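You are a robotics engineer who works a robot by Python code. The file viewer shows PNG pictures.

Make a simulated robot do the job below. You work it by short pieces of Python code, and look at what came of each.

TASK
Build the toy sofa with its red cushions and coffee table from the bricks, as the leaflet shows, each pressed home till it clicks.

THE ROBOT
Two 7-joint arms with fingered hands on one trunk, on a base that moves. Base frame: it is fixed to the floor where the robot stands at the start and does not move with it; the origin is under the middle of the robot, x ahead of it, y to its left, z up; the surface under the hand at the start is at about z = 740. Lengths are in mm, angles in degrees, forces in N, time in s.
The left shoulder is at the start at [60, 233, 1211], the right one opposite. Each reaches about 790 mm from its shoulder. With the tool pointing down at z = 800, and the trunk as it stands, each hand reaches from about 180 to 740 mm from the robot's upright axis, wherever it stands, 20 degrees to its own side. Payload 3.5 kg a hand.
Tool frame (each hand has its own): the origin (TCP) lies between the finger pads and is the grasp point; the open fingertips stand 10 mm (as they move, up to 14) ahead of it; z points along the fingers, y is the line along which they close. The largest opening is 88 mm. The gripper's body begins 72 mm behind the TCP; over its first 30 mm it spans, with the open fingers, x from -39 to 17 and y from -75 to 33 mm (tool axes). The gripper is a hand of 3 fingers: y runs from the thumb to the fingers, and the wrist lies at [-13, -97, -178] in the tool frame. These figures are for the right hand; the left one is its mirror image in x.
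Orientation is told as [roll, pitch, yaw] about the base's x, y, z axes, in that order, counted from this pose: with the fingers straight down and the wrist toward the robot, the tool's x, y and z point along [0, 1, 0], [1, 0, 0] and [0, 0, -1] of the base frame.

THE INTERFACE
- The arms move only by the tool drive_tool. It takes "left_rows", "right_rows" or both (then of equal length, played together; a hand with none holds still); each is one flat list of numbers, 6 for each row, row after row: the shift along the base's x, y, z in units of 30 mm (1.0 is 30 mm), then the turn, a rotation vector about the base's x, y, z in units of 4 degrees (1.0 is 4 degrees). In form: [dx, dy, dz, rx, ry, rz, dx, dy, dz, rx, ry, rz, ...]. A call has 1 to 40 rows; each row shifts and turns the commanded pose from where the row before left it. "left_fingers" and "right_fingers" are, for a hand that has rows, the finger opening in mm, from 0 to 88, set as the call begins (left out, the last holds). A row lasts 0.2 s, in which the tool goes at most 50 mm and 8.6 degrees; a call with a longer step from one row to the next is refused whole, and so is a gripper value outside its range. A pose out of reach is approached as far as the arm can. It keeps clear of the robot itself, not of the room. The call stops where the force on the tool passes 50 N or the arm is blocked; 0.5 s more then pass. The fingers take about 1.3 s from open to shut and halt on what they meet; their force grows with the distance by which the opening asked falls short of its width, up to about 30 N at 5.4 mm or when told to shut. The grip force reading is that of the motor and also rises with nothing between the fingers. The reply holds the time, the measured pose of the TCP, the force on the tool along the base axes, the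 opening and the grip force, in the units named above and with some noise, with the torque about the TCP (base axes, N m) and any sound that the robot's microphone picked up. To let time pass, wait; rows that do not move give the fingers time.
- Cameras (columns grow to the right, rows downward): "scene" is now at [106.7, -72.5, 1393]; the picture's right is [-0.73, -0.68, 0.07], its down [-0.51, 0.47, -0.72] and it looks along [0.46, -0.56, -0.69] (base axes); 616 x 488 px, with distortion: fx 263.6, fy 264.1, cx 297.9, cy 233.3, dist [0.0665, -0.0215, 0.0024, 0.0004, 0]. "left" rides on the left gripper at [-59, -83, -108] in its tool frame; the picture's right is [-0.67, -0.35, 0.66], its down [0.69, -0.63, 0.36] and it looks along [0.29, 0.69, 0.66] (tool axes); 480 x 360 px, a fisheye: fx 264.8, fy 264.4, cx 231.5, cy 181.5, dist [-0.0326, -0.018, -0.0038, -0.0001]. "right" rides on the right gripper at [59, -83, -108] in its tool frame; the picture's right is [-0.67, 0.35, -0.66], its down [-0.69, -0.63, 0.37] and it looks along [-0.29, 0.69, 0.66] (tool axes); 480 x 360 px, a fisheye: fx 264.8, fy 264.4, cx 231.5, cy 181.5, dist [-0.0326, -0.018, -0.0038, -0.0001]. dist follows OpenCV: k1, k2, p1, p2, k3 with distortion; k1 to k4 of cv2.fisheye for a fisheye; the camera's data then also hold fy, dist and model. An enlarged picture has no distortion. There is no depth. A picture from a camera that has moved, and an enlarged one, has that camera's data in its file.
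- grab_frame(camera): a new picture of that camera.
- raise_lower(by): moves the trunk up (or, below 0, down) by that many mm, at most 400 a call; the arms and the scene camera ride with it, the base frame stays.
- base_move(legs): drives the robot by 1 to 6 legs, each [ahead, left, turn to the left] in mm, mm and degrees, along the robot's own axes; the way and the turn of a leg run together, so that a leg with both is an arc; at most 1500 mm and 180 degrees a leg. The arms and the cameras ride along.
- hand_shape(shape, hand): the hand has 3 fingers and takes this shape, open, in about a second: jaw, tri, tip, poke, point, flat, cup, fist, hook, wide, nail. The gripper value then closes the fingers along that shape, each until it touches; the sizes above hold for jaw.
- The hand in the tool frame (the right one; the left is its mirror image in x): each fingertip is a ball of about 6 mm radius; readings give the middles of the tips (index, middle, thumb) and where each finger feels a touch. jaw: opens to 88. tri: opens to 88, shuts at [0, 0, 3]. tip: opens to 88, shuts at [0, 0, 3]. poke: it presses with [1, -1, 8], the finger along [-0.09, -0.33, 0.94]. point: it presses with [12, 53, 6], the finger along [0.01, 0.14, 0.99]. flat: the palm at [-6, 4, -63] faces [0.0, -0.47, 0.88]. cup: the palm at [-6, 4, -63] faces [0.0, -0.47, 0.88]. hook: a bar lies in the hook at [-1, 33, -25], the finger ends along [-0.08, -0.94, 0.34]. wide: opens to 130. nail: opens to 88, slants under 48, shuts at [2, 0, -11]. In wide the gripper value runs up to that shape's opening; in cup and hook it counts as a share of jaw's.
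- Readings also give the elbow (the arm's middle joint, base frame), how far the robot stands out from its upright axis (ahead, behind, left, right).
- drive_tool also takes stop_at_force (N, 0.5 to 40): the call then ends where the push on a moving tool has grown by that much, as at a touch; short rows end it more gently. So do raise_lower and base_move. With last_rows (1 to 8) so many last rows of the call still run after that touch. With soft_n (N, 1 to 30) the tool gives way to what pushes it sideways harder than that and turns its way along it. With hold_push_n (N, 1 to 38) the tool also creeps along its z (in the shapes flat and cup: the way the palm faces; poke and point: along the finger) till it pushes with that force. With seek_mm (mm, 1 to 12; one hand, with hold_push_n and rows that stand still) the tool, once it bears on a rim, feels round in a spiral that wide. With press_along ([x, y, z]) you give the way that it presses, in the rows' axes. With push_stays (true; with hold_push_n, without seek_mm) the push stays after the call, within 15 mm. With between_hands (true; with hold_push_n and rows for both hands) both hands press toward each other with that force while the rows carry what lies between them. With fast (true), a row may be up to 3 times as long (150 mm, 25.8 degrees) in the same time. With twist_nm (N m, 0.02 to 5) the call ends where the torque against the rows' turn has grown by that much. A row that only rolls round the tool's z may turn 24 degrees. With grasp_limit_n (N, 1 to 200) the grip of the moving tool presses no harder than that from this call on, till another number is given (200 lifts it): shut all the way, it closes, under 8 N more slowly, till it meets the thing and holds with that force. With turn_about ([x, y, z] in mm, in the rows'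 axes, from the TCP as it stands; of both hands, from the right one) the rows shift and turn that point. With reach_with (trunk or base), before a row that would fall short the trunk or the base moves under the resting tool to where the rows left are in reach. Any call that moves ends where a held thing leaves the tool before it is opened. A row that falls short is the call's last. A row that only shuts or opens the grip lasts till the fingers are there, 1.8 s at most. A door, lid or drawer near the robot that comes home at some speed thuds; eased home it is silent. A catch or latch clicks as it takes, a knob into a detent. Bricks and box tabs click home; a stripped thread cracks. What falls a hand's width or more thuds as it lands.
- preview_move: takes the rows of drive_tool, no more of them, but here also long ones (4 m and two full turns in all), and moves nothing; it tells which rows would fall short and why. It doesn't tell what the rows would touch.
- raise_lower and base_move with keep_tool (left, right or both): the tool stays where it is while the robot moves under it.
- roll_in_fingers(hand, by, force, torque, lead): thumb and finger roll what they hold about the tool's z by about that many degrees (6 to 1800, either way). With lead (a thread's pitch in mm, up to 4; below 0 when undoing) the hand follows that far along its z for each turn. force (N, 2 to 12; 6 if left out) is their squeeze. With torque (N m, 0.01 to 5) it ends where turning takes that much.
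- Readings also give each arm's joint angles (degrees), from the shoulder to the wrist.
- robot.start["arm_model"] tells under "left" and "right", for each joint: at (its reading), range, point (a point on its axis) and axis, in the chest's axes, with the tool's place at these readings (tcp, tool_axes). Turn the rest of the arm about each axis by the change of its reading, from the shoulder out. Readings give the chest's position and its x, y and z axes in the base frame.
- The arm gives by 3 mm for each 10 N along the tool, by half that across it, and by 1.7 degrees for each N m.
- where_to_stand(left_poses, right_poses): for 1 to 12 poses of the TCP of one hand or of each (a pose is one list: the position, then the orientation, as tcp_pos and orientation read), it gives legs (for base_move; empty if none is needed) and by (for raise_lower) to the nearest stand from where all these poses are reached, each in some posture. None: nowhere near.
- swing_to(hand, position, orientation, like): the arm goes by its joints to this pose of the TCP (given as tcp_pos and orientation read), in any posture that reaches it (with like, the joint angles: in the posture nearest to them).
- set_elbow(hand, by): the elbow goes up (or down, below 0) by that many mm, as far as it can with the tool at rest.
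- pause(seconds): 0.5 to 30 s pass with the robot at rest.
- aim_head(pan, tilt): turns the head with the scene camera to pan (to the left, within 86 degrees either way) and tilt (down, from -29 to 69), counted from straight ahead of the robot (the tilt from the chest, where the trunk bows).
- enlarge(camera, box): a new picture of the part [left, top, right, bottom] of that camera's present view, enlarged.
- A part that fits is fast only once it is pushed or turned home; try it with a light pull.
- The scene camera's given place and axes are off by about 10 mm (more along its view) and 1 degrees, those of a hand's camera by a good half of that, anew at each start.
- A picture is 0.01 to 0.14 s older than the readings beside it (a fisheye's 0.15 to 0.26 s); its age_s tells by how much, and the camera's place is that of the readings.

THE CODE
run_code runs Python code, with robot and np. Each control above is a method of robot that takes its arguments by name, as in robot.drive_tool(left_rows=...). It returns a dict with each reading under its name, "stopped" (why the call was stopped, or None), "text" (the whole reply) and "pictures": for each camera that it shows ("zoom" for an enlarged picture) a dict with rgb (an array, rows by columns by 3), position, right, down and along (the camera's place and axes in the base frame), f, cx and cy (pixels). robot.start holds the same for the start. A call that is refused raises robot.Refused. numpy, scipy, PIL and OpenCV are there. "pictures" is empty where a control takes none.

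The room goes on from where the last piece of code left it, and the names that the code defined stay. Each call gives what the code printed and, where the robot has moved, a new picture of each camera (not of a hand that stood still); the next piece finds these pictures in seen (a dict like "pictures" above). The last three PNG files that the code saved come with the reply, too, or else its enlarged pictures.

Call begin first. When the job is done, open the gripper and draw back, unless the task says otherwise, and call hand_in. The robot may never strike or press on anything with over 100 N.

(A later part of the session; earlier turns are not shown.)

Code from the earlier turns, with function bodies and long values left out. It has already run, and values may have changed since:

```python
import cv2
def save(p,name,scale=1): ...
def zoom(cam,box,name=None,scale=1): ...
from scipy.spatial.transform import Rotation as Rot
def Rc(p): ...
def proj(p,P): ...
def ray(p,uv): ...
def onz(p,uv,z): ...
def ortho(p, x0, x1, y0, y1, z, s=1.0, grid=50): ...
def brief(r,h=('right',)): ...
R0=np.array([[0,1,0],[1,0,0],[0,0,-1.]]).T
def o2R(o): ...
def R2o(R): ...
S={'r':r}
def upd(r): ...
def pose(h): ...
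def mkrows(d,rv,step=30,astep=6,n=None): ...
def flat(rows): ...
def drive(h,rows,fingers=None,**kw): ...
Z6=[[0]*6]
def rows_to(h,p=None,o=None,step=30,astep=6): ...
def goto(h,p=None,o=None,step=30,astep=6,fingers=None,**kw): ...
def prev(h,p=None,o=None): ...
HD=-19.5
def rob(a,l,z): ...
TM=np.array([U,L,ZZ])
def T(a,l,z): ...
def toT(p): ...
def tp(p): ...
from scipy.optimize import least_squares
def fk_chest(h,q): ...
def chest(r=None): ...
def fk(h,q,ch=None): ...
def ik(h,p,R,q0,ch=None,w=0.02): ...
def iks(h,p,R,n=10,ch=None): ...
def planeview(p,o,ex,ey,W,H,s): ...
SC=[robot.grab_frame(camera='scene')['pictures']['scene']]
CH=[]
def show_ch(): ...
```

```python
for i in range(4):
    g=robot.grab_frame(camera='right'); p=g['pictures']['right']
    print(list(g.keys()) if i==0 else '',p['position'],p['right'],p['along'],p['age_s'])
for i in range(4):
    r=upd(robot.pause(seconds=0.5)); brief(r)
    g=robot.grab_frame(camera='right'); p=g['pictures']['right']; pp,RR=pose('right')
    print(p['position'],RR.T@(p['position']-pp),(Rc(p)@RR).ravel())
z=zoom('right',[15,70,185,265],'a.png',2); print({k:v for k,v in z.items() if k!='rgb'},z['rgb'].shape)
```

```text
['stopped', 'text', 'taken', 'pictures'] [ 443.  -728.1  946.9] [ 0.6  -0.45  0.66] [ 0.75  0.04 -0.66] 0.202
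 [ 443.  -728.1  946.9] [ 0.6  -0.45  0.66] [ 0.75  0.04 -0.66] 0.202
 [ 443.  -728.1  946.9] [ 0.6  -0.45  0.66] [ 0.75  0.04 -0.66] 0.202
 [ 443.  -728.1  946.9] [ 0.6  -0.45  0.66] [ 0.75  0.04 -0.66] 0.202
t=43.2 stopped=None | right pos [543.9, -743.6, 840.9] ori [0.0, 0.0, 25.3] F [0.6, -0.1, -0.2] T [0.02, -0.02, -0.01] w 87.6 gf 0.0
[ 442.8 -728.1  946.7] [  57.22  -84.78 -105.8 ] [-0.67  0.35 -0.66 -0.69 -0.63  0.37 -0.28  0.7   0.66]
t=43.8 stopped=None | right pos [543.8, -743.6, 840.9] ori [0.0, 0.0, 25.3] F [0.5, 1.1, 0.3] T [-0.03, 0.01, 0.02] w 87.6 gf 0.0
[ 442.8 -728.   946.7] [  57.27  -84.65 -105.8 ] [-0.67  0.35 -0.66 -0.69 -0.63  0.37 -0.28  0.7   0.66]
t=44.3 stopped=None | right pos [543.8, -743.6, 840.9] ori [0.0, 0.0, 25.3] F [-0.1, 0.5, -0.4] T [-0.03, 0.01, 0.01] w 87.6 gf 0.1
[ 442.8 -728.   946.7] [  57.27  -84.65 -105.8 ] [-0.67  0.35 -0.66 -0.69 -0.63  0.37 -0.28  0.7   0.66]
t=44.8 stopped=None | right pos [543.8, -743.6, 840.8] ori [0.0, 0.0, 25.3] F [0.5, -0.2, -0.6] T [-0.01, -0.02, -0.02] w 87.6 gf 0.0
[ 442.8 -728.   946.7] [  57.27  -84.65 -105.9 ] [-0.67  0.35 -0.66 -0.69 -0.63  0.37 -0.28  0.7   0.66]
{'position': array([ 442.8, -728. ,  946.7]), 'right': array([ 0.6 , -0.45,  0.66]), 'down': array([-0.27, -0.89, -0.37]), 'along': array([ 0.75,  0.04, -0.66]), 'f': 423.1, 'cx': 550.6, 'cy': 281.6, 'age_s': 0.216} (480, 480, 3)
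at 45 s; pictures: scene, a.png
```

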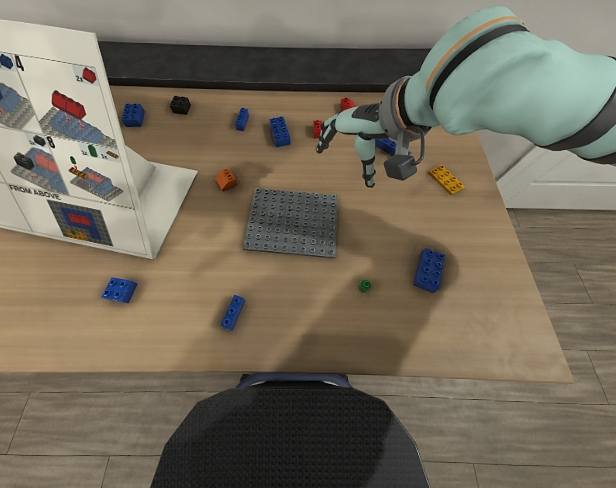

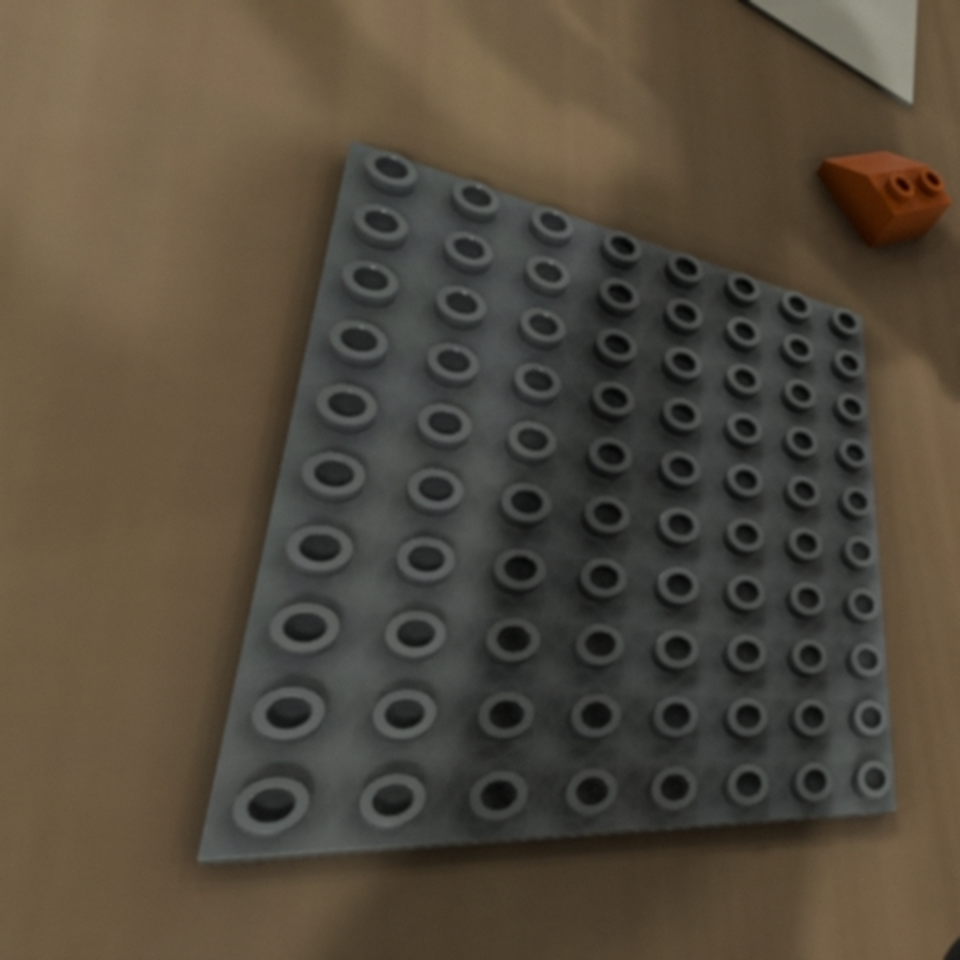

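```python
def H4(R,t):
    M=np.eye(4); M[:3,:3]=R; M[:3,3]=t; return M
def Rz(d): return Rot.from_euler('z',d,degrees=True).as_matrix()
def ap(M,P): return np.asarray(P,float)@M[:3,:3].T+M[:3,3]
def v2H(v): return H4(Rot.from_rotvec(v[3:],degrees=True).as_matrix(),v[:3])
def H2v(M): return np.r_[M[:3,3],Rot.from_matrix(M[:3,:3]).as_rotvec(degrees=True)]
inv=np.linalg.inv
def camH(p): return H4(Rc(p).T,p['position'])
def withH(p,M):
    q=dict(p); q['position']=M[:3,3].copy(); q['right'],q['down'],q['along']=M[:3,0].copy(),M[:3,1].copy(),M[:3,2].copy(); return q
def toolH(h='right'):
    p,R=pose(h); return H4(TM@R,TM@p)
def stud(c,r): return np.array([(3.5-r)*16,(4.5-c)*16,0.])
GRID=np.array([stud(c,r) for r in range(8) for c in range(10)])
def rect(p,M,hx,hy,s):
    # view of plane z=0 of frame M; up=+x,left=+y
    xs=hx-(np.arange(int(2*hx*s))+.5)/s; ys=hy-(np.arange(int(2*hy*s))+.5)/s
    X,Y=np.meshgrid(xs,ys,indexing='ij')
    uv=proj(p,ap(M,np.stack([X,Y,0*X],-1))).astype(np.float32)
    im=cv2.remap(np.asarray(p['rgb']).astype(np.float32),uv[...,0],uv[...,1],cv2.INTER_CUBIC)
    Hh,Ww=p['rgb'].shape[:2]
    ok=(uv[...,0]>2)&(uv[...,0]<Ww-3)&(uv[...,1]>2)&(uv[...,1]<Hh-3)
    return np.clip(im,0,255),ok
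def ringT(s,ri=2.95,ro=4.7,R=5.4):
    n=int(R*s); y,x=np.mgrid[-n:n+1,-n:n+1]/s; rr=np.hypot(x,y)
    t=np.where(rr<ri,0,np.where(rr<ro,1,0.55)).astype(np.float32)
    t=cv2.GaussianBlur(t,(0,0),0.4*s); m=(rr<=R).astype(np.float32)
    t=(t-(t*m).sum()/m.sum())*m; return t/np.sqrt((t*t).sum()),m
def nccmap(g,s):
    t,m=ringT(s); n=m.sum()
    a=cv2.filter2D(g,-1,t); s1=cv2.filter2D(g,-1,m); s2=cv2.filter2D(g*g,-1,m)
    return a/np.sqrt(np.maximum(s2-s1*s1/n,0)+n*2.0)
def find_studs(p,M,pts,s=5,win=2.0,glob=0,thr=0.6,hx=85,hy=100,chan=None):
    im,ok=rect(p,M,hx,hy,s); g=im.mean(2) if chan is None else im[...,chan].copy(); N=nccmap(g,s)
    ok=cv2.erode(ok.astype(np.uint8),np.ones((11*s,11*s)))>0; N[~ok]=0
    def px(P): return np.c_[(hy-P[:,1])*s-.5,(hx-P[:,0])*s-.5]
    cur=pts.copy()
    if glob:
        Nd=cv2.dilate(np.maximum(N,0)**3,np.ones((s+2,s+2))); best=(-1,)
        for an in np.arange(-3,3.1,.75):
          for sc in (0.97,1,1.03):
            Q=sc*pts@Rz(an).T
            sh=np.arange(-glob,glob+.1,.8); DX,DY=np.meshgrid(sh,sh)
            u=np.clip(np.round(px(Q)[None,:,0]-DY.ravel()[:,None]*s).astype(int),0,N.shape[1]-1); v=np.clip(np.round(px(Q)[None,:,1]-DX.ravel()[:,None]*s).astype(int),0,N.shape[0]-1)
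            sc_=Nd[v,u].sum(1); i=sc_.argmax()
            if sc_[i]>best[0]: best=(sc_[i],Q+[DX.ravel()[i],DY.ravel()[i],0])
        cur=best[1]
    idx=[];out=[];w=int(win*s)
    for i,(u,v) in enumerate(np.round(px(cur)).astype(int)):
        if min(u,v)<=w or v+w+1>=N.shape[0] or u+w+1>=N.shape[1]: continue
        A=N[v-w:v+w+1,u-w:u+w+1]; j,k=np.unravel_index(A.argmax(),A.shape)
        if A[j,k]<thr or j in(0,2*w) or k in(0,2*w): continue
        dj=.5*(A[j-1,k]-A[j+1,k])/(A[j-1,k]-2*A[j,k]+A[j+1,k]); dk=.5*(A[j,k-1]-A[j,k+1])/(A[j,k-1]-2*A[j,k]+A[j,k+1])
        idx.append(i); out.append([hx-(v-w+j+dj+.5)/s,hy-(u-w+k+dk+.5)/s,0])
    idx=np.array(idx,int); out=np.array(out).reshape(-1,3)
    return idx,(proj(p,ap(M,out)) if len(idx) else np.zeros((0,2))),im,out
def pnp(p,M,P,uv):
    s=least_squares(lambda v:(proj(p,ap(M@v2H(v),P))-uv).ravel(),np.zeros(6),loss='soft_l1',f_scale=0.3)
    return M@v2H(s.x),np.sqrt(np.mean(s.fun**2))
def fit_plate(p,M,glob=14,pts=None):
    pts=GRID if pts is None else pts
    for it in range(3):
        idx,uv,im,out=find_studs(p,M,pts,glob=glob if it==0 else 0,win=2.5 if it==0 else 1.5)
        if len(idx)<6: return None
        M,e=pnp(p,M,pts[idx],uv)
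    return M,e,idx,uv,im
PL=H4(Rz(-5),[718,-436,750])
g=tp(robot.grab_frame(camera='right')['pictures']['right'])
for pp in (g,tp(z),tp(zoom('scene',[235,170,350,270]))):
    M,e,idx,uv,im=fit_plate(pp,PL); print(H2v(M),e,len(idx))
save(im,'a.png')
```

```text
[ 722.6  -436.08  744.03    0.01   -0.66   -5.47] 0.12352866669552462 80
[ 722.9  -436.47  743.86   -0.1    -0.6    -5.55] 0.16347995828554537 80
[ 706.1  -426.95  755.32    0.78   -0.25   -4.76] 0.19785815542091847 80
at 45 s; pictures: a.png
```

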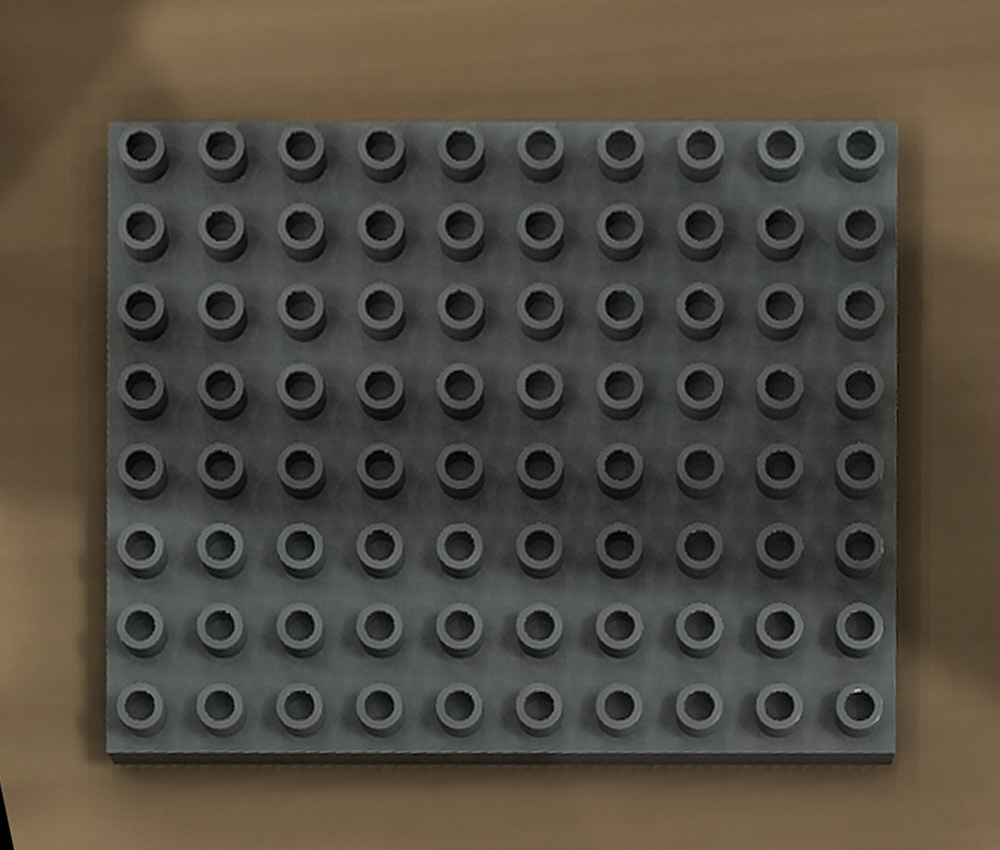

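```python
def go(p=None,yaw=None,tilt=(0,0),h='right',R=None,**kw):
    # table-frame target; yaw relative to the table, tilt = (about a, about l)
    o=None
    if R is not None: o=TM.T@R
    elif yaw is not None: o=TM.T@Rot.from_rotvec([tilt[0],tilt[1],0],degrees=True).as_matrix()@Rz(yaw)@R0
    return goto(h,None if p is None else T(*p),o,**kw)
def still(h='right',n=2,fingers=None,**kw): return drive(h,Z6*n,fingers,**kw)
def grab(cam): return tp(robot.grab_frame(camera=cam)['pictures'][cam])
CAL=[]
PL=H4(Rz(-5.3),[721,-436,746])
def calshot():
    upd(robot.pause(seconds=0.6)); g=grab('right'); f=fit_plate(g,PL)
    if f is None: print('none'); return
    CAL.append(dict(g=g,H=toolH(),idx=f[2],uv=f[3],M=f[0],r=S['r']))
    print(toolH()[:3,3],H2v(f[0]),round(f[1],2),len(f[2]),(inv(toolH())@camH(g))[:3,3],S['r']['trunk travel left (down, up)'],np.round(S['r']['right_joint angles']))
calshot()
for p,y,t in [((760,-500,800),45,(0,0)),((740,-500,830),20,(0,0)),((720,-500,810),0,(0,0)),((700,-490,860),-5,(0,0)),((690,-500,810),-30,(0,0)),((720,-510,830),0,(0,15)),((740,-490,820),10,(0,-15)),((730,-470,820),20,(15,0)),((750,-520,830),20,(-15,0)),((770,-470,820),65,(0,0)),((790,-430,810),90,(0,0)),((780,-440,870),80,(0,0))]:
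    r=go(p,y,t)
    if r['stopped']: break
    calshot()
```

```text
[ 760.83 -519.42  840.8 ] [ 722.57 -436.08  743.97   -0.01   -0.66   -5.47] 0.12 80 [  57.27  -84.65 -105.8 ] [-104.0, 351.0] [ 83.  62. -55. 120.  90. -77.  55.]
[ 758.64 -502.16  797.8 ] [ 721.88 -436.83  744.99    0.09   -0.57   -5.59] 0.13 80 [  57.85  -84.48 -107.6 ] [-104.0, 351.0] [ 79.  57. -57. 119.  81. -76.  57.]
[ 740.99 -498.76  832.1 ] [ 721.81 -440.26  744.27   -0.06   -0.42   -5.49] 0.12 80 [  59.19  -83.84 -106.12] [-104.0, 351.0] [ 89.  56. -62. 126.  83. -98. 100.]
[ 719.55 -499.03  808.5 ] [ 721.18 -443.26  744.92   -0.2    -0.28   -5.63] 0.12 79 [  58.61  -82.41 -107.83] [-104.0, 351.0] [  94.   50.  -72.  129.   87. -116.  138.]
[ 698.78 -487.72  859.4 ] [ 721.31 -445.04  745.29   -0.19   -0.36   -5.52] 0.14 80 [  57.56  -82.14 -108.6 ] [-104.0, 351.0] [ 107.   50.  -74.  131.  103. -123.  151.]
[ 690.74 -502.45  811.  ] [ 717.   -449.1   744.1    -0.22   -0.11   -5.51] 0.1 76 [  58.    -81.47 -106.7 ] [-104.0, 351.0] [ 143.   35. -120.  126.  103.  -85.  173.]
[ 720.63 -509.26  829.5 ] [ 718.54 -443.2   742.37   -0.11   -0.3    -5.57] 0.1 80 [  59.17  -83.72 -107.63] [-104.0, 351.0] [ 132.   54. -109.  120.  101.  -71.  115.]
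[ 741.81 -491.79  820.9 ] [ 722.45 -442.17  746.69    0.01   -0.08   -5.44] 0.11 71 [  59.54  -84.2  -105.75] [-104.0, 351.0] [ 128.   49. -113.  133.   61.  -87.  146.]
[ 727.08 -469.95  820.9 ] [ 720.77 -439.34  744.58   -0.08   -0.26   -5.6 ] 0.13 70 [  59.05  -82.95 -107.4 ] [-104.0, 351.0] [ 124.   60. -109.  130.   54.  -53.  125.]
[ 751.06 -519.7   828.7 ] [ 723.46 -442.12  745.02   -0.     -0.3    -5.42] 0.17 76 [  58.57  -82.25 -106.67] [-104.0, 351.0] [ 140.   48. -121.  121.   85.  -64.  104.]
[ 768.22 -471.09  820.5 ] [ 721.12 -432.15  745.43    0.21   -0.43   -5.53] 0.13 80 [  57.82  -82.08 -107.53] [-104.0, 351.0] [ 124.   57. -109.  109.  107.  -30.   16.]
[ 790.42 -428.64  809.6 ] [ 716.09 -428.28  744.74    0.33   -0.2    -5.52] 0.1 75 [  59.03  -83.76 -107.46] [-104.0, 351.0] [110.  47. -91.  88. 135. -51. -25.]
[ 780.52 -440.53  869.6 ] [ 719.21 -429.71  743.77    0.7    -0.41   -5.53] 0.13 79 [  57.79  -82.78 -106.71] [-104.0, 351.0] [119.  53. -94.  96. 132. -49.  -9.]
at 69 s; pictures: scene, right
```

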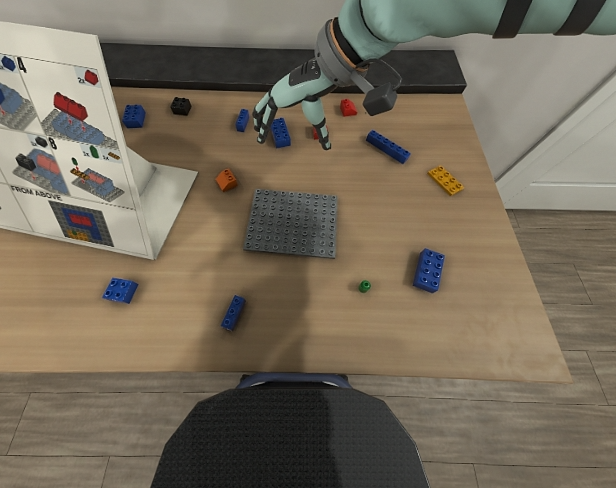

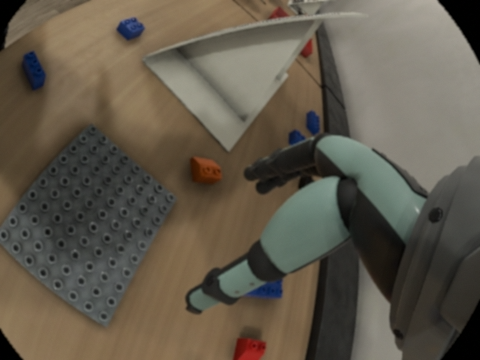

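```python
NOM=H4(Rc({'right':[-0.67,0.35,-0.66],'down':[-0.69,-0.63,0.37],'along':[-0.29,0.69,0.66]}).T,[59,-83,-108])
def solve(mode,scale=False):
    def res(x):
        D=v2H(x[:6]); M=PL@v2H(x[6:12]); sc=1+x[12]/100 if scale else 1; out=[]
        for c in CAL:
            C=(camH(c['g']) if mode=='cam' else c['H']@NOM)@D
            out.append((proj(withH(c['g'],C),ap(M,GRID[c['idx']]*sc))-c['uv']).ravel())
        return np.concatenate(out)
    s=least_squares(res,np.zeros(13)); 
    print(mode,scale,'rms',np.sqrt(np.mean(s.fun**2)),'D',s.x[:6],'plate',H2v(PL@v2H(s.x[6:12])),s.x[12])
    return s.x
x1=solve('cam'); x1s=solve('cam',True); x2=solve('tcp'); solve('tcp',True)
for c in CAL:
    Mc=inv(camH(c['g']))@c['M']
    print(H2v(camH(c['g'])@v2H(x1[:6])@Mc),H2v(c['H']@NOM@v2H(x2[:6])@Mc))
```

```text
cam False rms 0.7622493044970667 D [ -1.32   0.56 -11.45   0.43  -0.62  -0.56] plate [ 711.26 -438.6   750.4     0.15   -0.12   -4.62] 0.0
cam True rms 0.7481600531200837 D [ -1.73   1.33 -12.63   0.46  -0.51  -0.43] plate [ 711.14 -438.55  748.92    0.16   -0.14   -4.73] 1.1498337885903636
tcp False rms 0.7389392728030993 D [ -3.17  -2.07 -13.29  -0.     0.06  -0.88] plate [ 711.11 -438.06  752.7    -0.67   -0.47   -4.95] 0.0
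tcp True rms 0.7340350421546703 D [ -2.93  -2.52 -12.58  -0.03  -0.01  -0.96] plate [ 711.18 -438.09  753.56   -0.68   -0.47   -4.89] -0.6735856780787263
[ 711.02 -439.04  749.94   -0.12   -0.34   -4.6 ] [ 711.66 -436.87  752.81   -0.67   -1.06   -5.13]
[ 710.83 -439.67  750.97   -0.02   -0.26   -4.71] [ 710.83 -437.62  752.16   -0.61   -0.95   -5.13]
[ 710.66 -438.46  750.34   -0.04   -0.09   -4.62] [ 711.79 -438.47  753.32   -0.87   -0.59   -4.97]
[ 711.58 -437.73  750.95   -0.06    0.02   -4.76] [ 711.04 -437.37  752.27   -1.11   -0.13   -5.07]
[ 712.09 -438.37  751.22   -0.03   -0.07   -4.64] [ 711.39 -437.01  751.94   -0.82   -0.14   -5.01]
[ 711.38 -439.53  750.19    0.05    0.08   -4.63] [ 710.95 -437.88  752.65   -0.91    0.37   -4.93]
[ 710.57 -437.41  750.76    0.25    0.01   -4.76] [ 711.42 -437.85  751.81   -0.75   -0.04   -4.88]
[ 710.84 -438.86  749.94   -0.14    0.23   -4.57] [ 711.3  -438.64  753.61   -0.88   -0.14   -5.12]
[ 710.41 -438.83  750.86   -0.04   -0.17   -4.67] [ 710.15 -439.32  753.26   -0.82   -0.51   -5.04]
[ 711.96 -438.81  750.56    0.02    0.25   -4.66] [ 711.66 -438.49  752.14   -0.98   -0.39   -5.01]
[ 711.84 -438.64  751.38   -0.     -0.18   -4.65] [ 710.15 -438.9   752.91   -0.25   -0.99   -5.04]
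[ 710.58 -438.15  750.85    0.03   -0.06   -4.65] [ 711.01 -437.31  752.14    0.15   -1.2    -5.05]
[ 711.99 -438.63  749.91    0.43   -0.22   -4.66] [ 711.38 -438.57  752.25    0.42   -1.13   -5.  ]
at 69 s; pictures: none, as the robot has not moved
```

```python
from scipy.ndimage import map_coordinates, gaussian_filter1d
DC={'right':v2H(x1[:6])}
PL=PL@v2H(x1[6:12]); PL=H4(Rz(H2v(PL)[5]),PL[:3,3])
def cal(p,cam): return withH(p,camH(p)@DC[cam]) if cam in DC else p
def G(cam='right'): return cal(grab(cam),cam)
def Zm(cam,box): return cal(tp(zoom(cam,box)),cam)
def Zat(P,rad,cam='right',g=None):
    g=g or G(cam); P=np.asarray(P,float); 
    pts=P+rad*np.array([g['right'],-g['right'],g['down'],-g['down']]); uv=proj(g,pts); lo=uv.min(0); hi=uv.max(0)
    Hh,Ww=g['rgb'].shape[:2]
    return Zm(cam,[max(0,lo[0]),max(0,lo[1]),min(Ww,hi[0]),min(Hh,hi[1])])
# true camera in tool frame
Xs=np.array([H2v(inv(NOM)@inv(c['H'])@camH(c['g'])@DC['right']) for c in CAL]); print(Xs.mean(0),Xs.std(0))
XC={'right':NOM@v2H(Xs.mean(0))}
def toolC(g,cam='right'): return camH(g)@inv(XC[cam])
SH=3.6; RO=4.7; RI=2.95
def model(nx,ny,h=19.2,kind='box',sh=None,gap=0.1):
    # origin: middle of the bottom; nx studs along x, ny along y. slope falls toward -x
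    sh=SH if sh is None else sh
    hx,hy=nx*8-gap,ny*8-gap; P=[];Tn=[];N1=[];N2=[];K=[]
    def edge(a,b,n1,n2,k=0):
        a=np.array(a,float);b=np.array(b,float); Ln=np.linalg.norm(b-a); n=max(2,int(Ln/1.5))
        for t in (np.arange(n)+.5)/n:
            if min(t,1-t)*Ln<0.9: continue
            P.append(a+t*(b-a));Tn.append((b-a)/Ln);N1.append(n1);N2.append(n2);K.append(k)
    def circ(c,r,k,side=False,n=16):
        for t in np.arange(n)/n*2*np.pi:
            d=np.array([np.cos(t),np.sin(t),0]); P.append(np.array(c)+r*d);Tn.append([-d[1],d[0],0]);N1.append(d if side else [0,0,1]);N2.append(d if side else [0,0,1]);K.append(k)
    up,dn=[0,0,1],[0,0,-1]; studs=[[(i-(nx-1)/2)*16,(j-(ny-1)/2)*16,h+sh] for i in range(nx) for j in range(ny)]
    if kind=='box':
        for s in (1,-1):
            for z,nz in ((0,dn),(h,up)):
                edge([s*hx,-hy,z],[s*hx,hy,z],[s,0,0],nz); edge([-hx,s*hy,z],[hx,s*hy,z],[0,s,0],nz)
            for t in (1,-1): edge([s*hx,t*hy,0],[s*hx,t*hy,h],[s,0,0],[0,t,0])
    elif kind=='slope':
        prof=[(-hx,0),(hx,0),(hx,h),(SLX,h),(-hx,LIP)]; n=len(prof)
        nn=[]
        for i in range(n):
            a,b=np.array(prof[i]),np.array(prof[(i+1)%n]); d=(b-a)/np.linalg.norm(b-a); nn.append([d[1],0,-d[0]])
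        for i in range(n):
            a,b=prof[i],prof[(i+1)%n]
            for s in (1,-1): edge([a[0],s*hy,a[1]],[b[0],s*hy,b[1]],nn[i],[0,s,0])
            edge([a[0],-hy,a[1]],[a[0],hy,a[1]],nn[i],nn[i-1])
        studs=[s for s in studs if s[0]>0]
    elif kind=='round':
        circ([0,0,h],hx,0,n=36); circ([0,0,0],hx,0,True,n=36)
    for s in studs: circ(s,RO,1); circ(s,RI,2,n=12)
    return dict(P=np.array(P),T=np.array(Tn,float),N1=np.array(N1,float),N2=np.array(N2,float),K=np.array(K),studs=np.array(studs),dims=(hx,hy,h),kind=kind,sh=sh)
SLX=0.0; LIP=3.4
def visible(m,M,p):
    c=ap(inv(M),p['position']); V=c-m['P']; V/=np.linalg.norm(V,axis=1,keepdims=True)
    v=((V*m['N1']).sum(1)>0.05)|((V*m['N2']).sum(1)>0.05)
    h=m['dims'][2]; low=m['P'][:,2]<h+.01
    for zz in (h+.5,h+m['sh']/2,h+m['sh']):
        t=(zz-m['P'][:,2])/np.maximum(V[:,2],.05); Q=m['P']+V*t[:,None]
        d=np.linalg.norm(Q[:,None,:2]-m['studs'][None,:,:2],axis=2).min(1)
        v&=~(low&(d<RO+.7))
    return v
def colmask(rgb,col):
    a=cv2.GaussianBlur(np.asarray(rgb,np.float32),(0,0),1.0)+2; R_,G_,B_=a[...,0],a[...,1],a[...,2]
    if col=='blue': return (B_>1.5*R_)&(B_>1.25*G_)
    if col=='red': return (R_>2.1*G_)&(R_>2.1*B_)
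    if col=='yellow': return (R_>2.8*B_)&(G_>1.9*B_)
    if col=='green': return (G_>1.4*R_)&(G_>1.25*B_)
    if col=='black': return a.max(2)<48
    return np.ones(R_.shape,bool)
def edge_meas(m,M,p,wmm,col,excl=None):
    v=visible(m,M,p)
    if excl is not None: v&=~excl(m['P'])
    P=m['P'][v]; W=ap(M,P); uv=proj(p,W); t=proj(p,ap(M,P+m['T'][v]*.1))-uv
    t/=np.linalg.norm(t,axis=1,keepdims=True)+1e-9; n=np.c_[-t[:,1],t[:,0]]
    ppm=np.linalg.norm(proj(p,W.mean(0)+p['right'])-proj(p,W.mean(0)))
    w=max(wmm*ppm,1.5); ss=np.arange(-w-2,w+2.01,.5); Q=uv[:,None]+ss[None,:,None]*n[:,None]
    if '_g' not in p: p['_g']=np.sqrt(cv2.GaussianBlur(np.asarray(p['rgb'],np.float32),(0,0),0.8)+4)
    prof=np.stack([map_coordinates(p['_g'][...,c],[Q[...,1],Q[...,0]],order=1,mode='nearest') for c in range(3)],-1)
    prof=prof**2
    gr=np.linalg.norm(gaussian_filter1d(prof,1.5,axis=1,order=1),axis=2)*2
    pk=np.zeros_like(gr,bool); pk[:,4:-4]=(gr[:,4:-4]>=gr[:,3:-5])&(gr[:,4:-4]>gr[:,5:-3])
    sc=np.where(pk,np.sqrt(gr)*np.exp(-.5*(ss/(w*.7))**2),0); j=np.clip(sc.argmax(1),1,len(ss)-2); i=np.arange(len(j))
    a,b,c=gr[i,j-1],gr[i,j],gr[i,j+1]; off=ss[j]+.5*np.clip(.5*(a-c)/np.minimum(a-2*b+c,-1e-6),-1,1)
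    Hh,Ww=p['rgb'].shape[:2]; E=uv+off[:,None]*n
    ok=(sc.max(1)>0)&(b>0.7)&(uv[:,0]>3)&(uv[:,0]<Ww-4)&(uv[:,1]>3)&(uv[:,1]<Hh-4)
    if col:
        if '_m'+col not in p: p['_m'+col]=cv2.dilate(colmask(p['rgb'],col).astype(np.uint8),np.ones((5,5)))>0
        ok&=p['_m'+col][np.clip(E[:,1].round().astype(int),0,Hh-1),np.clip(E[:,0].round().astype(int),0,Ww-1)]
    return P[ok],E[ok],n[ok]/ppm,np.sqrt(np.minimum(b[ok],6)/6),np.flatnonzero(v)[ok]
def fit_edges(m,M,ps,col,dof=(0,1,2,3,4,5),ws=(3,2,1.5,1,.7,.5,.5),excl=None,prior=None):
    ps=ps if isinstance(ps,list) else [ps]; dof=list(dof); C=H4(np.eye(3),[0,0,m['dims'][2]/2])
    for w in ws:
        ms=[edge_meas(m,M,p,w,col,excl) for p in ps]
        def mk(x):
            v=np.zeros(6); v[dof]=x; return M@C@v2H(v)@inv(C)
        def res(x):
            Mx=mk(x); o=[((proj(p,ap(Mx,a[0]))-a[1])*a[2]).sum(1)*a[3] for p,a in zip(ps,ms)]
            return np.concatenate(o+[x*0.01])
        s=least_squares(res,np.zeros(len(dof)),loss='cauchy',f_scale=max(.1,w*.2)); M=mk(s.x)
    return M,float(np.median(np.abs(s.fun))),int((np.abs(s.fun)<.15).sum())
def overlay(p,items,scale=2,gain=1.0):
    im=np.ascontiguousarray(cv2.resize(np.clip(np.asarray(p['rgb'],np.float32)*gain,0,255).astype(np.uint8),None,fx=scale,fy=scale,interpolation=cv2.INTER_CUBIC))
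    for m,M in items:
        for u,v in (proj(p,ap(M,m['P'][visible(m,M,p)]))+.5)*scale-.5:
            if abs(u)<5000 and abs(v)<5000: cv2.circle(im,(int(u*16),int(v*16)),18,(255,255,0),-1,cv2.LINE_AA,4)
    return im
def coarse(m,M,p,col,rng=14,yr=20):
    # silhouette search on the table
    mask=colmask(p['rgb'],col); sc=160/mask.shape[0]; ms=cv2.resize(mask.astype(np.float32),None,fx=sc,fy=sc,interpolation=cv2.INTER_AREA)
    def cost(x):
        Mx=H4(Rz(x[2])@M[:3,:3],M[:3,3]+[x[0],x[1],0]); uv=(proj(p,ap(Mx,m['P']))+.5)*sc-.5
        im=np.zeros(ms.shape,np.uint8); cv2.fillConvexPoly(im,cv2.convexHull((uv*16).astype(np.int32)),255,cv2.LINE_AA,4)
        return -((ms-.45)*im).sum()/255
    x=np.zeros(3)
    best=min(((cost([a,b,0]),a,b) for a in np.arange(-rng,rng+.1,3) for b in np.arange(-rng,rng+.1,3))); x[:2]=best[1:]
    for st in (2,1,.5):
        x[2]=min((cost([x[0],x[1],y]),y) for y in (x[2]+np.arange(-yr,yr+.1,2) if st==2 else x[2]+np.arange(-4,4.1,1)*st))[1]
        x[:2]=min((cost([a,b,x[2]]),a,b) for a in x[0]+np.arange(-2,2.1)*st for b in x[1]+np.arange(-2,2.1)*st)[1:]
    return H4(Rz(x[2])@M[:3,:3],M[:3,3]+[x[0],x[1],0])
ZT=740.3
m24=model(4,2)
r=go((700,-560,860),30); r=go((610,-690,830),-5); brief(r); print(r['right_joint angles']); upd(robot.pause(seconds=.5))
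B=H4(Rz(-22),[618,-660,ZT]); z=Zat(B[:3,3]+[0,0,10],50)
B=coarse(m24,B,z,'blue'); print(H2v(B))
B,e,n=fit_edges(m24,B,z,'blue',dof=(0,1,5)); print(H2v(B),e,n)
B,e,n=fit_edges(m24,B,z,'blue'); print(H2v(B),e,n)
save(overlay(z,[(m24,B)],2,1.5),'a.png')
```

```text
[ -1.57   1.4  -10.75   0.51  -0.75  -0.5 ] [0.97 0.83 0.73 0.08 0.08 0.07]
t=72.0 stopped=None | right pos [440.6, -783.9, 852.2] ori [0.0, 0.6, 1.8] F [-1.0, 0.6, -0.7] T [0.02, 0.0, -0.02] w 87.6 gf 0.0
[159.9, 68.8, -147.0, 144.0, 57.4, -42.0, 112.6]
[ 621.  -663.5  740.3    0.     0.   -21.5]
[ 620.34 -663.5   740.3     0.      0.    -22.28] 0.08902065591472437 249
[ 620.25 -663.4   740.71   -0.2    -0.01  -22.29] 0.0663992663956698 280
at 73 s; pictures: scene, right, a.png
```

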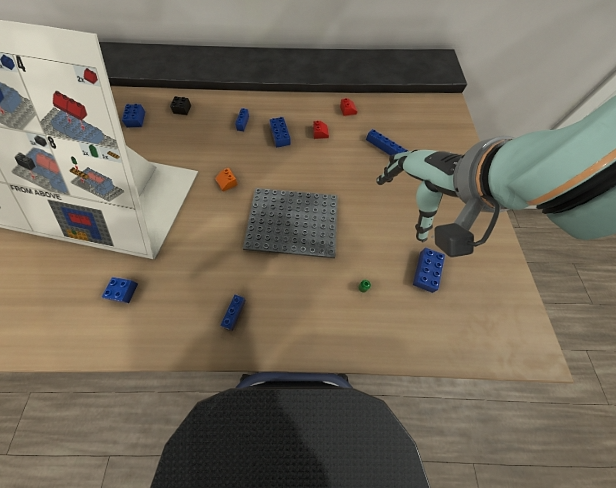

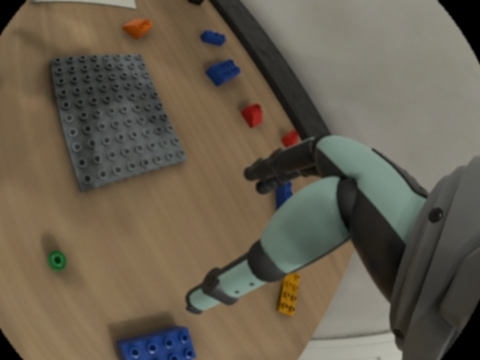

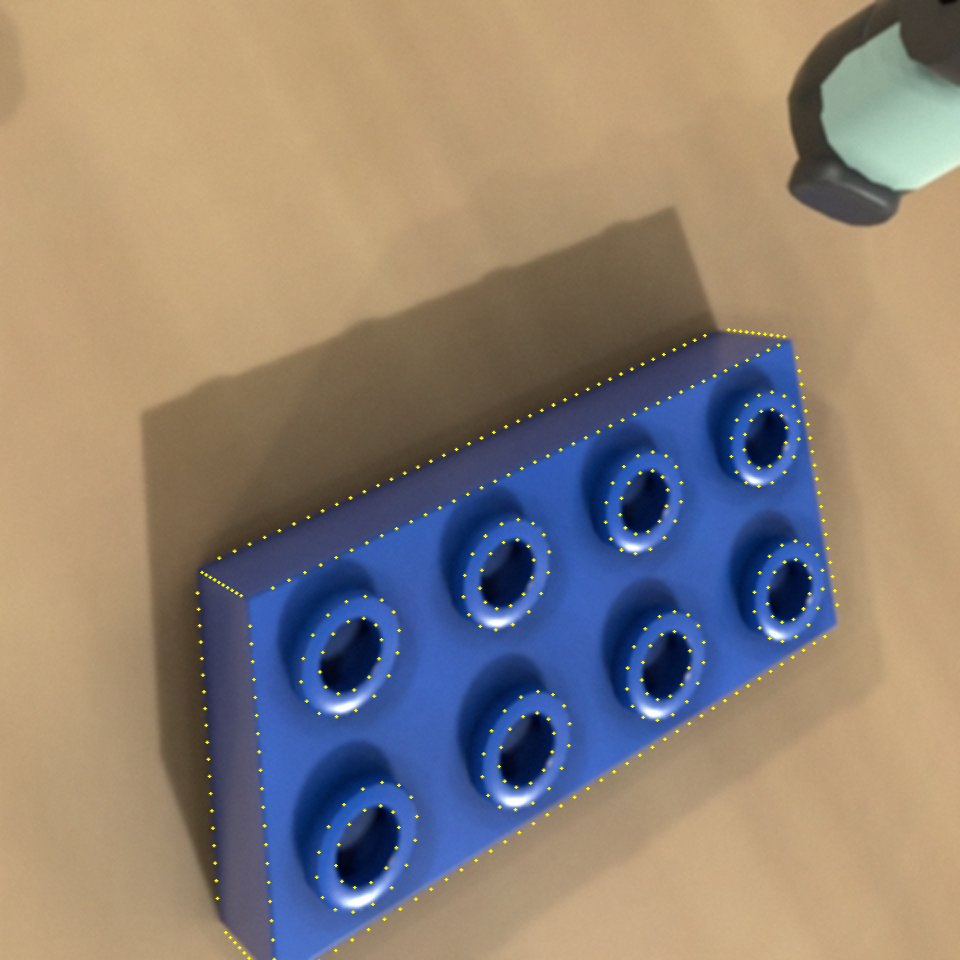

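```python
print(r['text'][-600:])
for sh in (3.6,4.0,4.5,5):
  for gap in (0.1,0.25,0.4):
    mm=model(4,2,sh=sh,gap=gap); B2,e,n=fit_edges(mm,B,z,'blue',ws=(1,.7,.5)); print(sh,gap,H2v(B2),round(e,3),n)
r=upd(robot.raise_lower(by=130)); show_ch(); print(r['right_joint angles'])
for P,y in [((620,-663,756),-22),((620,-663,756),68),((720,-436,765),-5),((720,-436,765),85)]:
    print(P,y)
    for q,m in iks('right',T(*P),TM.T@Rz(y)@R0,6): print('  ',q.round(),round(m),toT(fk('right',q)[2][3]).round())
```

```text
angles: [159.9, 68.8, -147.0, 144.0, 57.4, -42.0, 112.6]
right_elbow: [211.0, -957.7, 1235.1]
right hand out of reach, approached as far as the arm can: row 2 (row 2: joint 3, 4 at its end (1 is at the shoulder); short by 13.0 mm and 3.0 degrees)
right joints allow a turn about the tool's z of: [0.0, -20.0]
trunk travel left (down, up): [-104.0, 351.0]
robot x, y, heading: [69.7, -493.4, -18.7]
stands out: [510.0, 263.0, 573.0, 464.0]
chest position: [135.3, -514.3, 1013.6]
chest axes: [[0.896, -0.3092, -0.3186], [0.3259, 0.9454, -0.0012], [0.3016, -0.1028, 0.9479]]
head pan, tilt: [0.1, 45.0]
3.6 0.1 [ 620.26 -663.4   740.72   -0.2    -0.01  -22.28] 0.065 282
3.6 0.25 [ 620.09 -663.06  741.01    0.11    0.28  -22.34] 0.105 266
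3.6 0.4 [ 619.89 -662.61  741.77    0.39    0.41  -22.41] 0.089 280
4.0 0.1 [ 620.48 -663.81  739.48   -0.26   -0.13  -22.25] 0.085 282
4.0 0.25 [ 620.22 -663.28  740.43   -0.08    0.01  -22.28] 0.056 330
4.0 0.4 [ 619.85 -662.65  741.71    0.01    0.28  -22.37] 0.06 326
4.5 0.1 [ 620.69 -664.1   738.81   -0.55   -0.5   -22.15] 0.069 305
4.5 0.25 [ 620.29 -663.47  740.05   -0.43   -0.18  -22.24] 0.049 333
4.5 0.4 [ 619.99 -662.94  741.04   -0.29    0.04  -22.3 ] 0.061 301
5 0.1 [ 620.59 -664.13  738.73   -0.97   -0.57  -22.13] 0.08 277
5 0.25 [ 620.37 -663.71  739.41   -0.74   -0.36  -22.22] 0.086 255
5 0.4 [ 620.2  -663.37  739.71   -0.39   -0.07  -22.28] 0.07 281
[-234.0, 221.0] [  13.01   -0.8  1157.7 ] 7.533161721623506 [511.0, 263.0, 538.0, 512.0] [ 558.93  -59.22 1117.2 ] [ 677.94 -593.33  981.  ]
[113.9, 73.9, -110.1, 132.4, 71.1, -55.6, 92.8]
(620, -663, 756) -22
   [   1.   18.  -20.  123.   19. -102.   79.] 21 [ 277. -764.  863.]
   [  42.   59.  -75.  125.   43. -103.  139.] 19 [ 452. -902. 1023.]
   [ -5.  -9.  -4. 123. 131.  91. 172.] 0 [ 248. -632.  858.]
(620, -663, 756) 68
   [  7.  29.  -5. 109.  88. -96. -22.] 35 [ 319. -824.  890.]
   [ 13.  50. -24. 109.  89. -70. -21.] 35 [ 347. -900.  955.]
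   [  19.   60.  -36.  110. -120.   57.  129.] 34 [ 371. -926.  997.]
   [  83.   69. -124.  110.   18.    0.   51.] 23 [ 509. -899. 1169.]
   [  83.   69. -124.  110. -141.   -0. -149.] 23 [ 509. -899. 1169.]
   [ 15. -10.  28. 110. 152. 140.  45.] 12 [ 345. -637.  860.]
(720, -436, 765) -5
   [ 73.  24. -90.  90.  56. -90. 130.] 42 [ 581. -705. 1047.]
   [  46.   14.  -55.   90.   36. -103.  104.] 37 [ 496. -698.  930.]
   [  31.   -2.  -34.   89.   15. -100.   79.] 21 [ 422. -638.  885.]
   [  99.   16. -121.   90. -152.   67.  -69.] 12 [ 604. -631. 1157.]
(720, -436, 765) 85
   [ 52.  24. -50.  76.  91. -70. -22.] 47 [ 525. -739.  967.]
   [  65.   31.  -73.   76. -104.   50.  129.] 43 [ 562. -755. 1028.]
   [ 76.  33. -90.  76. -85.  37. 130.] 42 [ 583. -747. 1074.]
   [ 103.   20. -138.   76. -135.  -22. -114.] 9 [ 607. -651. 1177.]
   [ 38. -18.  11.  75. 160. 113.  68.] 4 [ 441. -572.  914.]
at 75 s; pictures: scene, right, left
```

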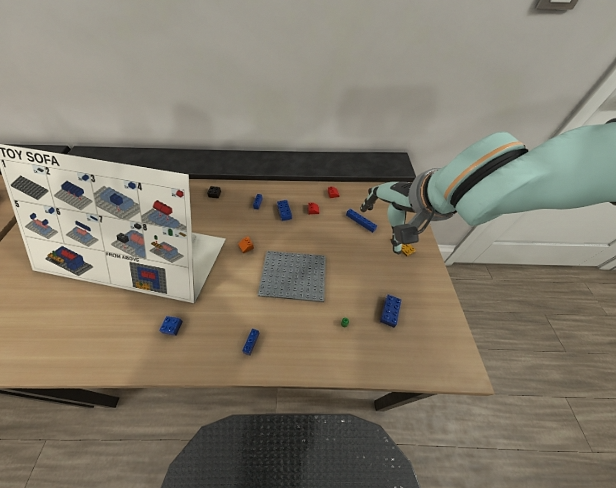

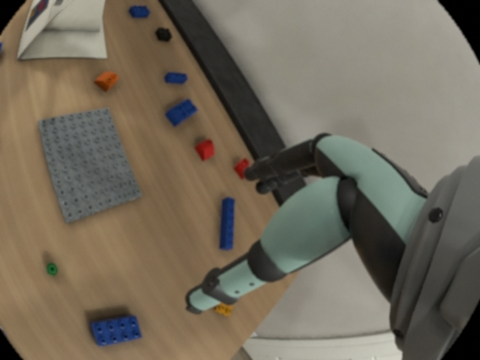

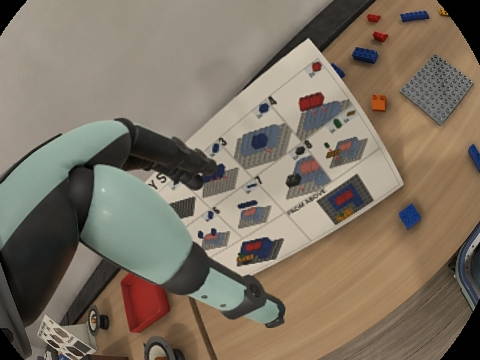

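```python
SH=4.4
_model=model
def model(nx,ny,h=19.2,kind='box',sh=None,gap=0.25): return _model(nx,ny,h,kind,sh,gap)
m24=model(4,2)
def notes(r):
    for ln in r['text'].split('\n'):
        k=ln.split(':')[0]
        if not (k.startswith(('left_','right_','trunk','robot x','stands','chest','head')) or k=='t' or 'joints allow' in k): print('   >>',ln)
def drive(h,rows,fingers=None,**kw):
    a={h+'_rows':flat(rows)}
    if fingers is not None: a[h+'_fingers']=float(fingers)
    r=upd(robot.drive_tool(**a,**kw)); notes(r); return r
def st(h='right'):
    r=S['r']; Hh=toolH(h); e=Rot.from_matrix(Hh[:3,:3]@R0.T).as_euler('zyx',degrees=True)
    print('t',r['t'],'pos',Hh[:3,3],'yaw,tl,ta',e,'F',toT(r[h+'_force']),'T',toT(r[h+'_torque']),'w',r[h+'_grip_width'],'gf',r[h+'_gripper_force'],'q',np.round(r[h+'_joint angles']),r['stopped'] or '')
def yawof(M): return np.degrees(np.arctan2(M[1,0],M[0,0]))
def locate(m,B,col,rad=50,do_coarse=True,name='a.png',gain=1.5,cam='right',**kw):
    z=Zat(B[:3,3]+[0,0,10],rad,cam)
    if do_coarse: B=coarse(m,B,z,col,**kw)
    B,e,n=fit_edges(m,B,z,col,dof=(0,1,5)); B6,e6,n6=fit_edges(m,B,z,col,ws=(1,.7,.5))
    print('located',H2v(B),round(e,3),n,'6dof',H2v(B6),round(e6,3),n6)
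    save(overlay(z,[(m,B6)],2,gain),name); S['z']=z
    return B,B6
r=go((620,-663,800),-22.3); upd(robot.pause(seconds=.5)); st()
B,B6=locate(m24,H4(Rz(-22.3),[620.3,-663.4,ZT]),'blue',do_coarse=False)
print(H2v(inv(toolC(S['z']))@B6), toolC(S['z'])[:3,3])
```

```text
t 77.9 pos [ 618.1  -660.99  799.2 ] yaw,tl,ta [-22.1   -0.22   0.02] F [-0.03  0.09 -0.4 ] T [-0.03  0.01  0.  ] w 87.6 gf 0.1 q [  81.   61. -112.  133.   53.  -97.  162.] 
located [ 618.95 -663.78  740.3     0.      0.    -22.07] 0.154 191 6dof [ 619.68 -665.11  738.39   -0.46    0.    -22.15] 0.048 350
[ -3.43   0.91  59.97 126.82 127.11   0.57] [ 620.05 -661.69  798.36]
at 78 s; pictures: scene, right, a.png
```

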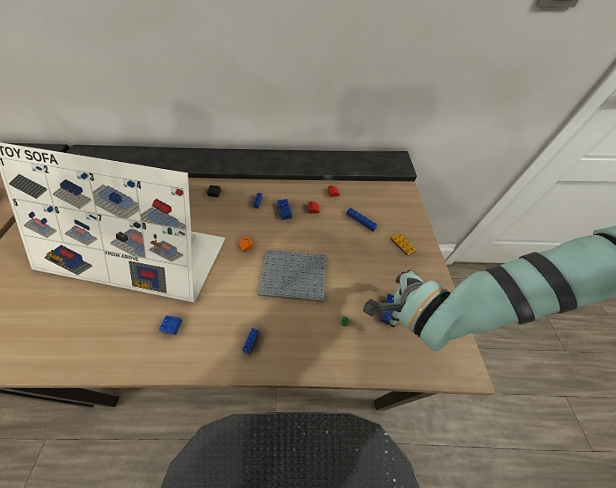

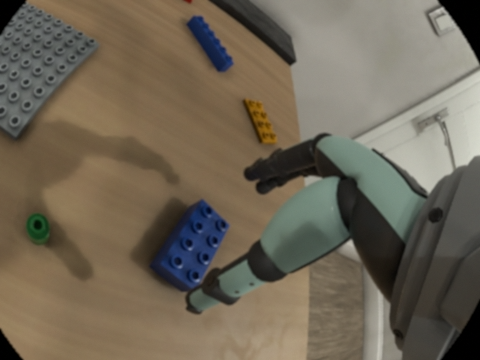

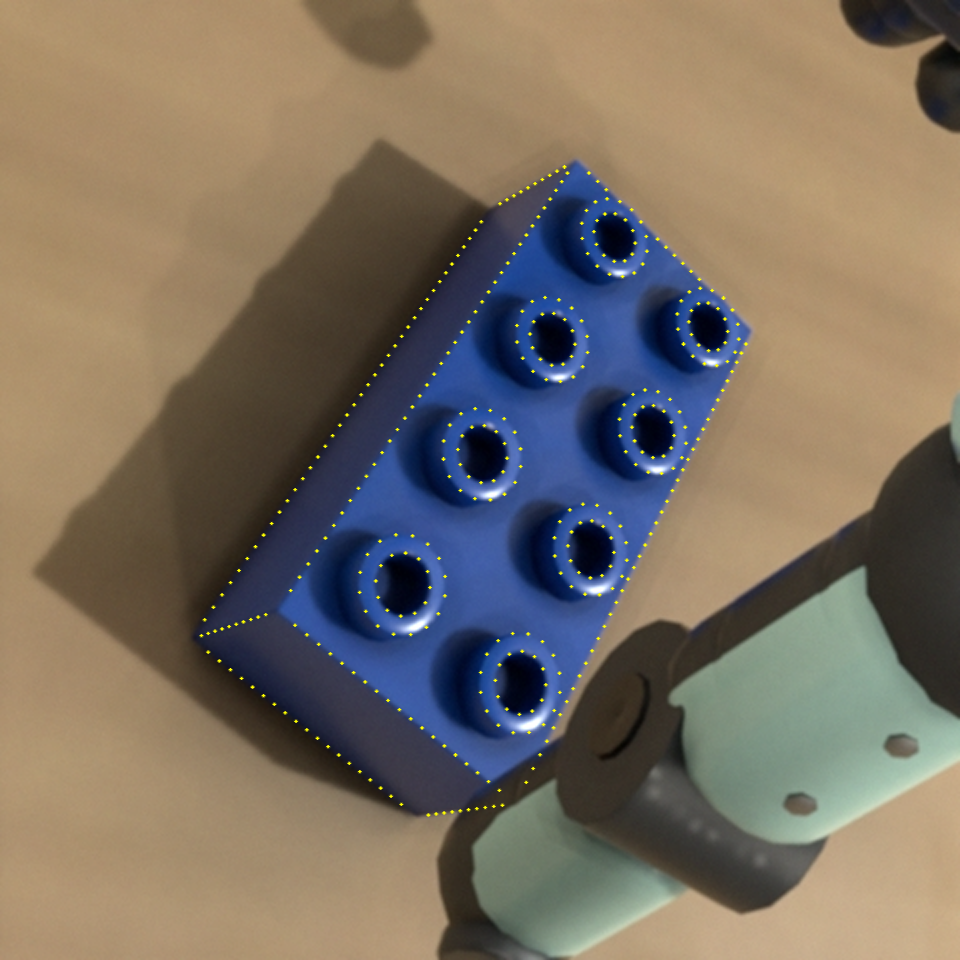

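```python
def rel(d=(0,0,0),rv=(0,0,0),h='right',step=30,astep=6,fingers=None,tail=0,n=None,**kw):
    return drive(h,mkrows(TM.T@np.asarray(d,float),TM.T@np.asarray(rv,float),step,astep,n)+Z6*tail,fingers,**kw)
def delta(Hnow,Hdes):
    return Hdes[:3,3]-Hnow[:3,3],Rot.from_matrix(Hdes[:3,:3]@Hnow[:3,:3].T).as_rotvec(degrees=True)
def graspH(B,dyaw=0,off=(1,0,15.5)):
    # tool pose for brick pose B; off = tool origin from the brick's bottom middle: along tool x, tool y, up
    R=Rz(yawof(B)+dyaw)@R0
    return H4(R,B[:3,3]+R[:,0]*off[0]+R[:,1]*off[1]+[0,0,off[2]])
def wait(s=0.5): r=upd(robot.pause(seconds=s)); notes(r); return r
d,rv=delta(toolC(S['z']),graspH(B6)); print(d,rv)
rel([d[0],d[1],0],rv); rel([0,0,d[2]],step=8,stop_at_force=4); wait(); st()
B,B6=locate(m24,B6,'blue',do_coarse=False)
print(H2v(inv(toolC(S['z']))@B6), toolC(S['z'])[:3,3])
```

```text
[  0.01  -2.49 -44.47] [-0.1   0.07 -0.13]
t 81.3 pos [ 617.7  -663.46  757.8 ] yaw,tl,ta [-22.5   -0.04   0.09] F [ 0.32 -0.31 -0.5 ] T [ 0.03 -0.01 -0.02] w 87.6 gf 0.1 q [  69.   59. -106.  126.   47.  -97.  158.] 
located [ 620.02 -665.42  738.39   -0.46    0.    -22.31] 0.108 218 6dof [ 619.42 -664.61  739.45   -0.37    0.1   -22.37] 0.053 304
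[ -0.56   0.08  18.13 127.36 126.77   0.53] [ 619.56 -664.08  757.57]
at 81 s; pictures: scene, right, a.png
```

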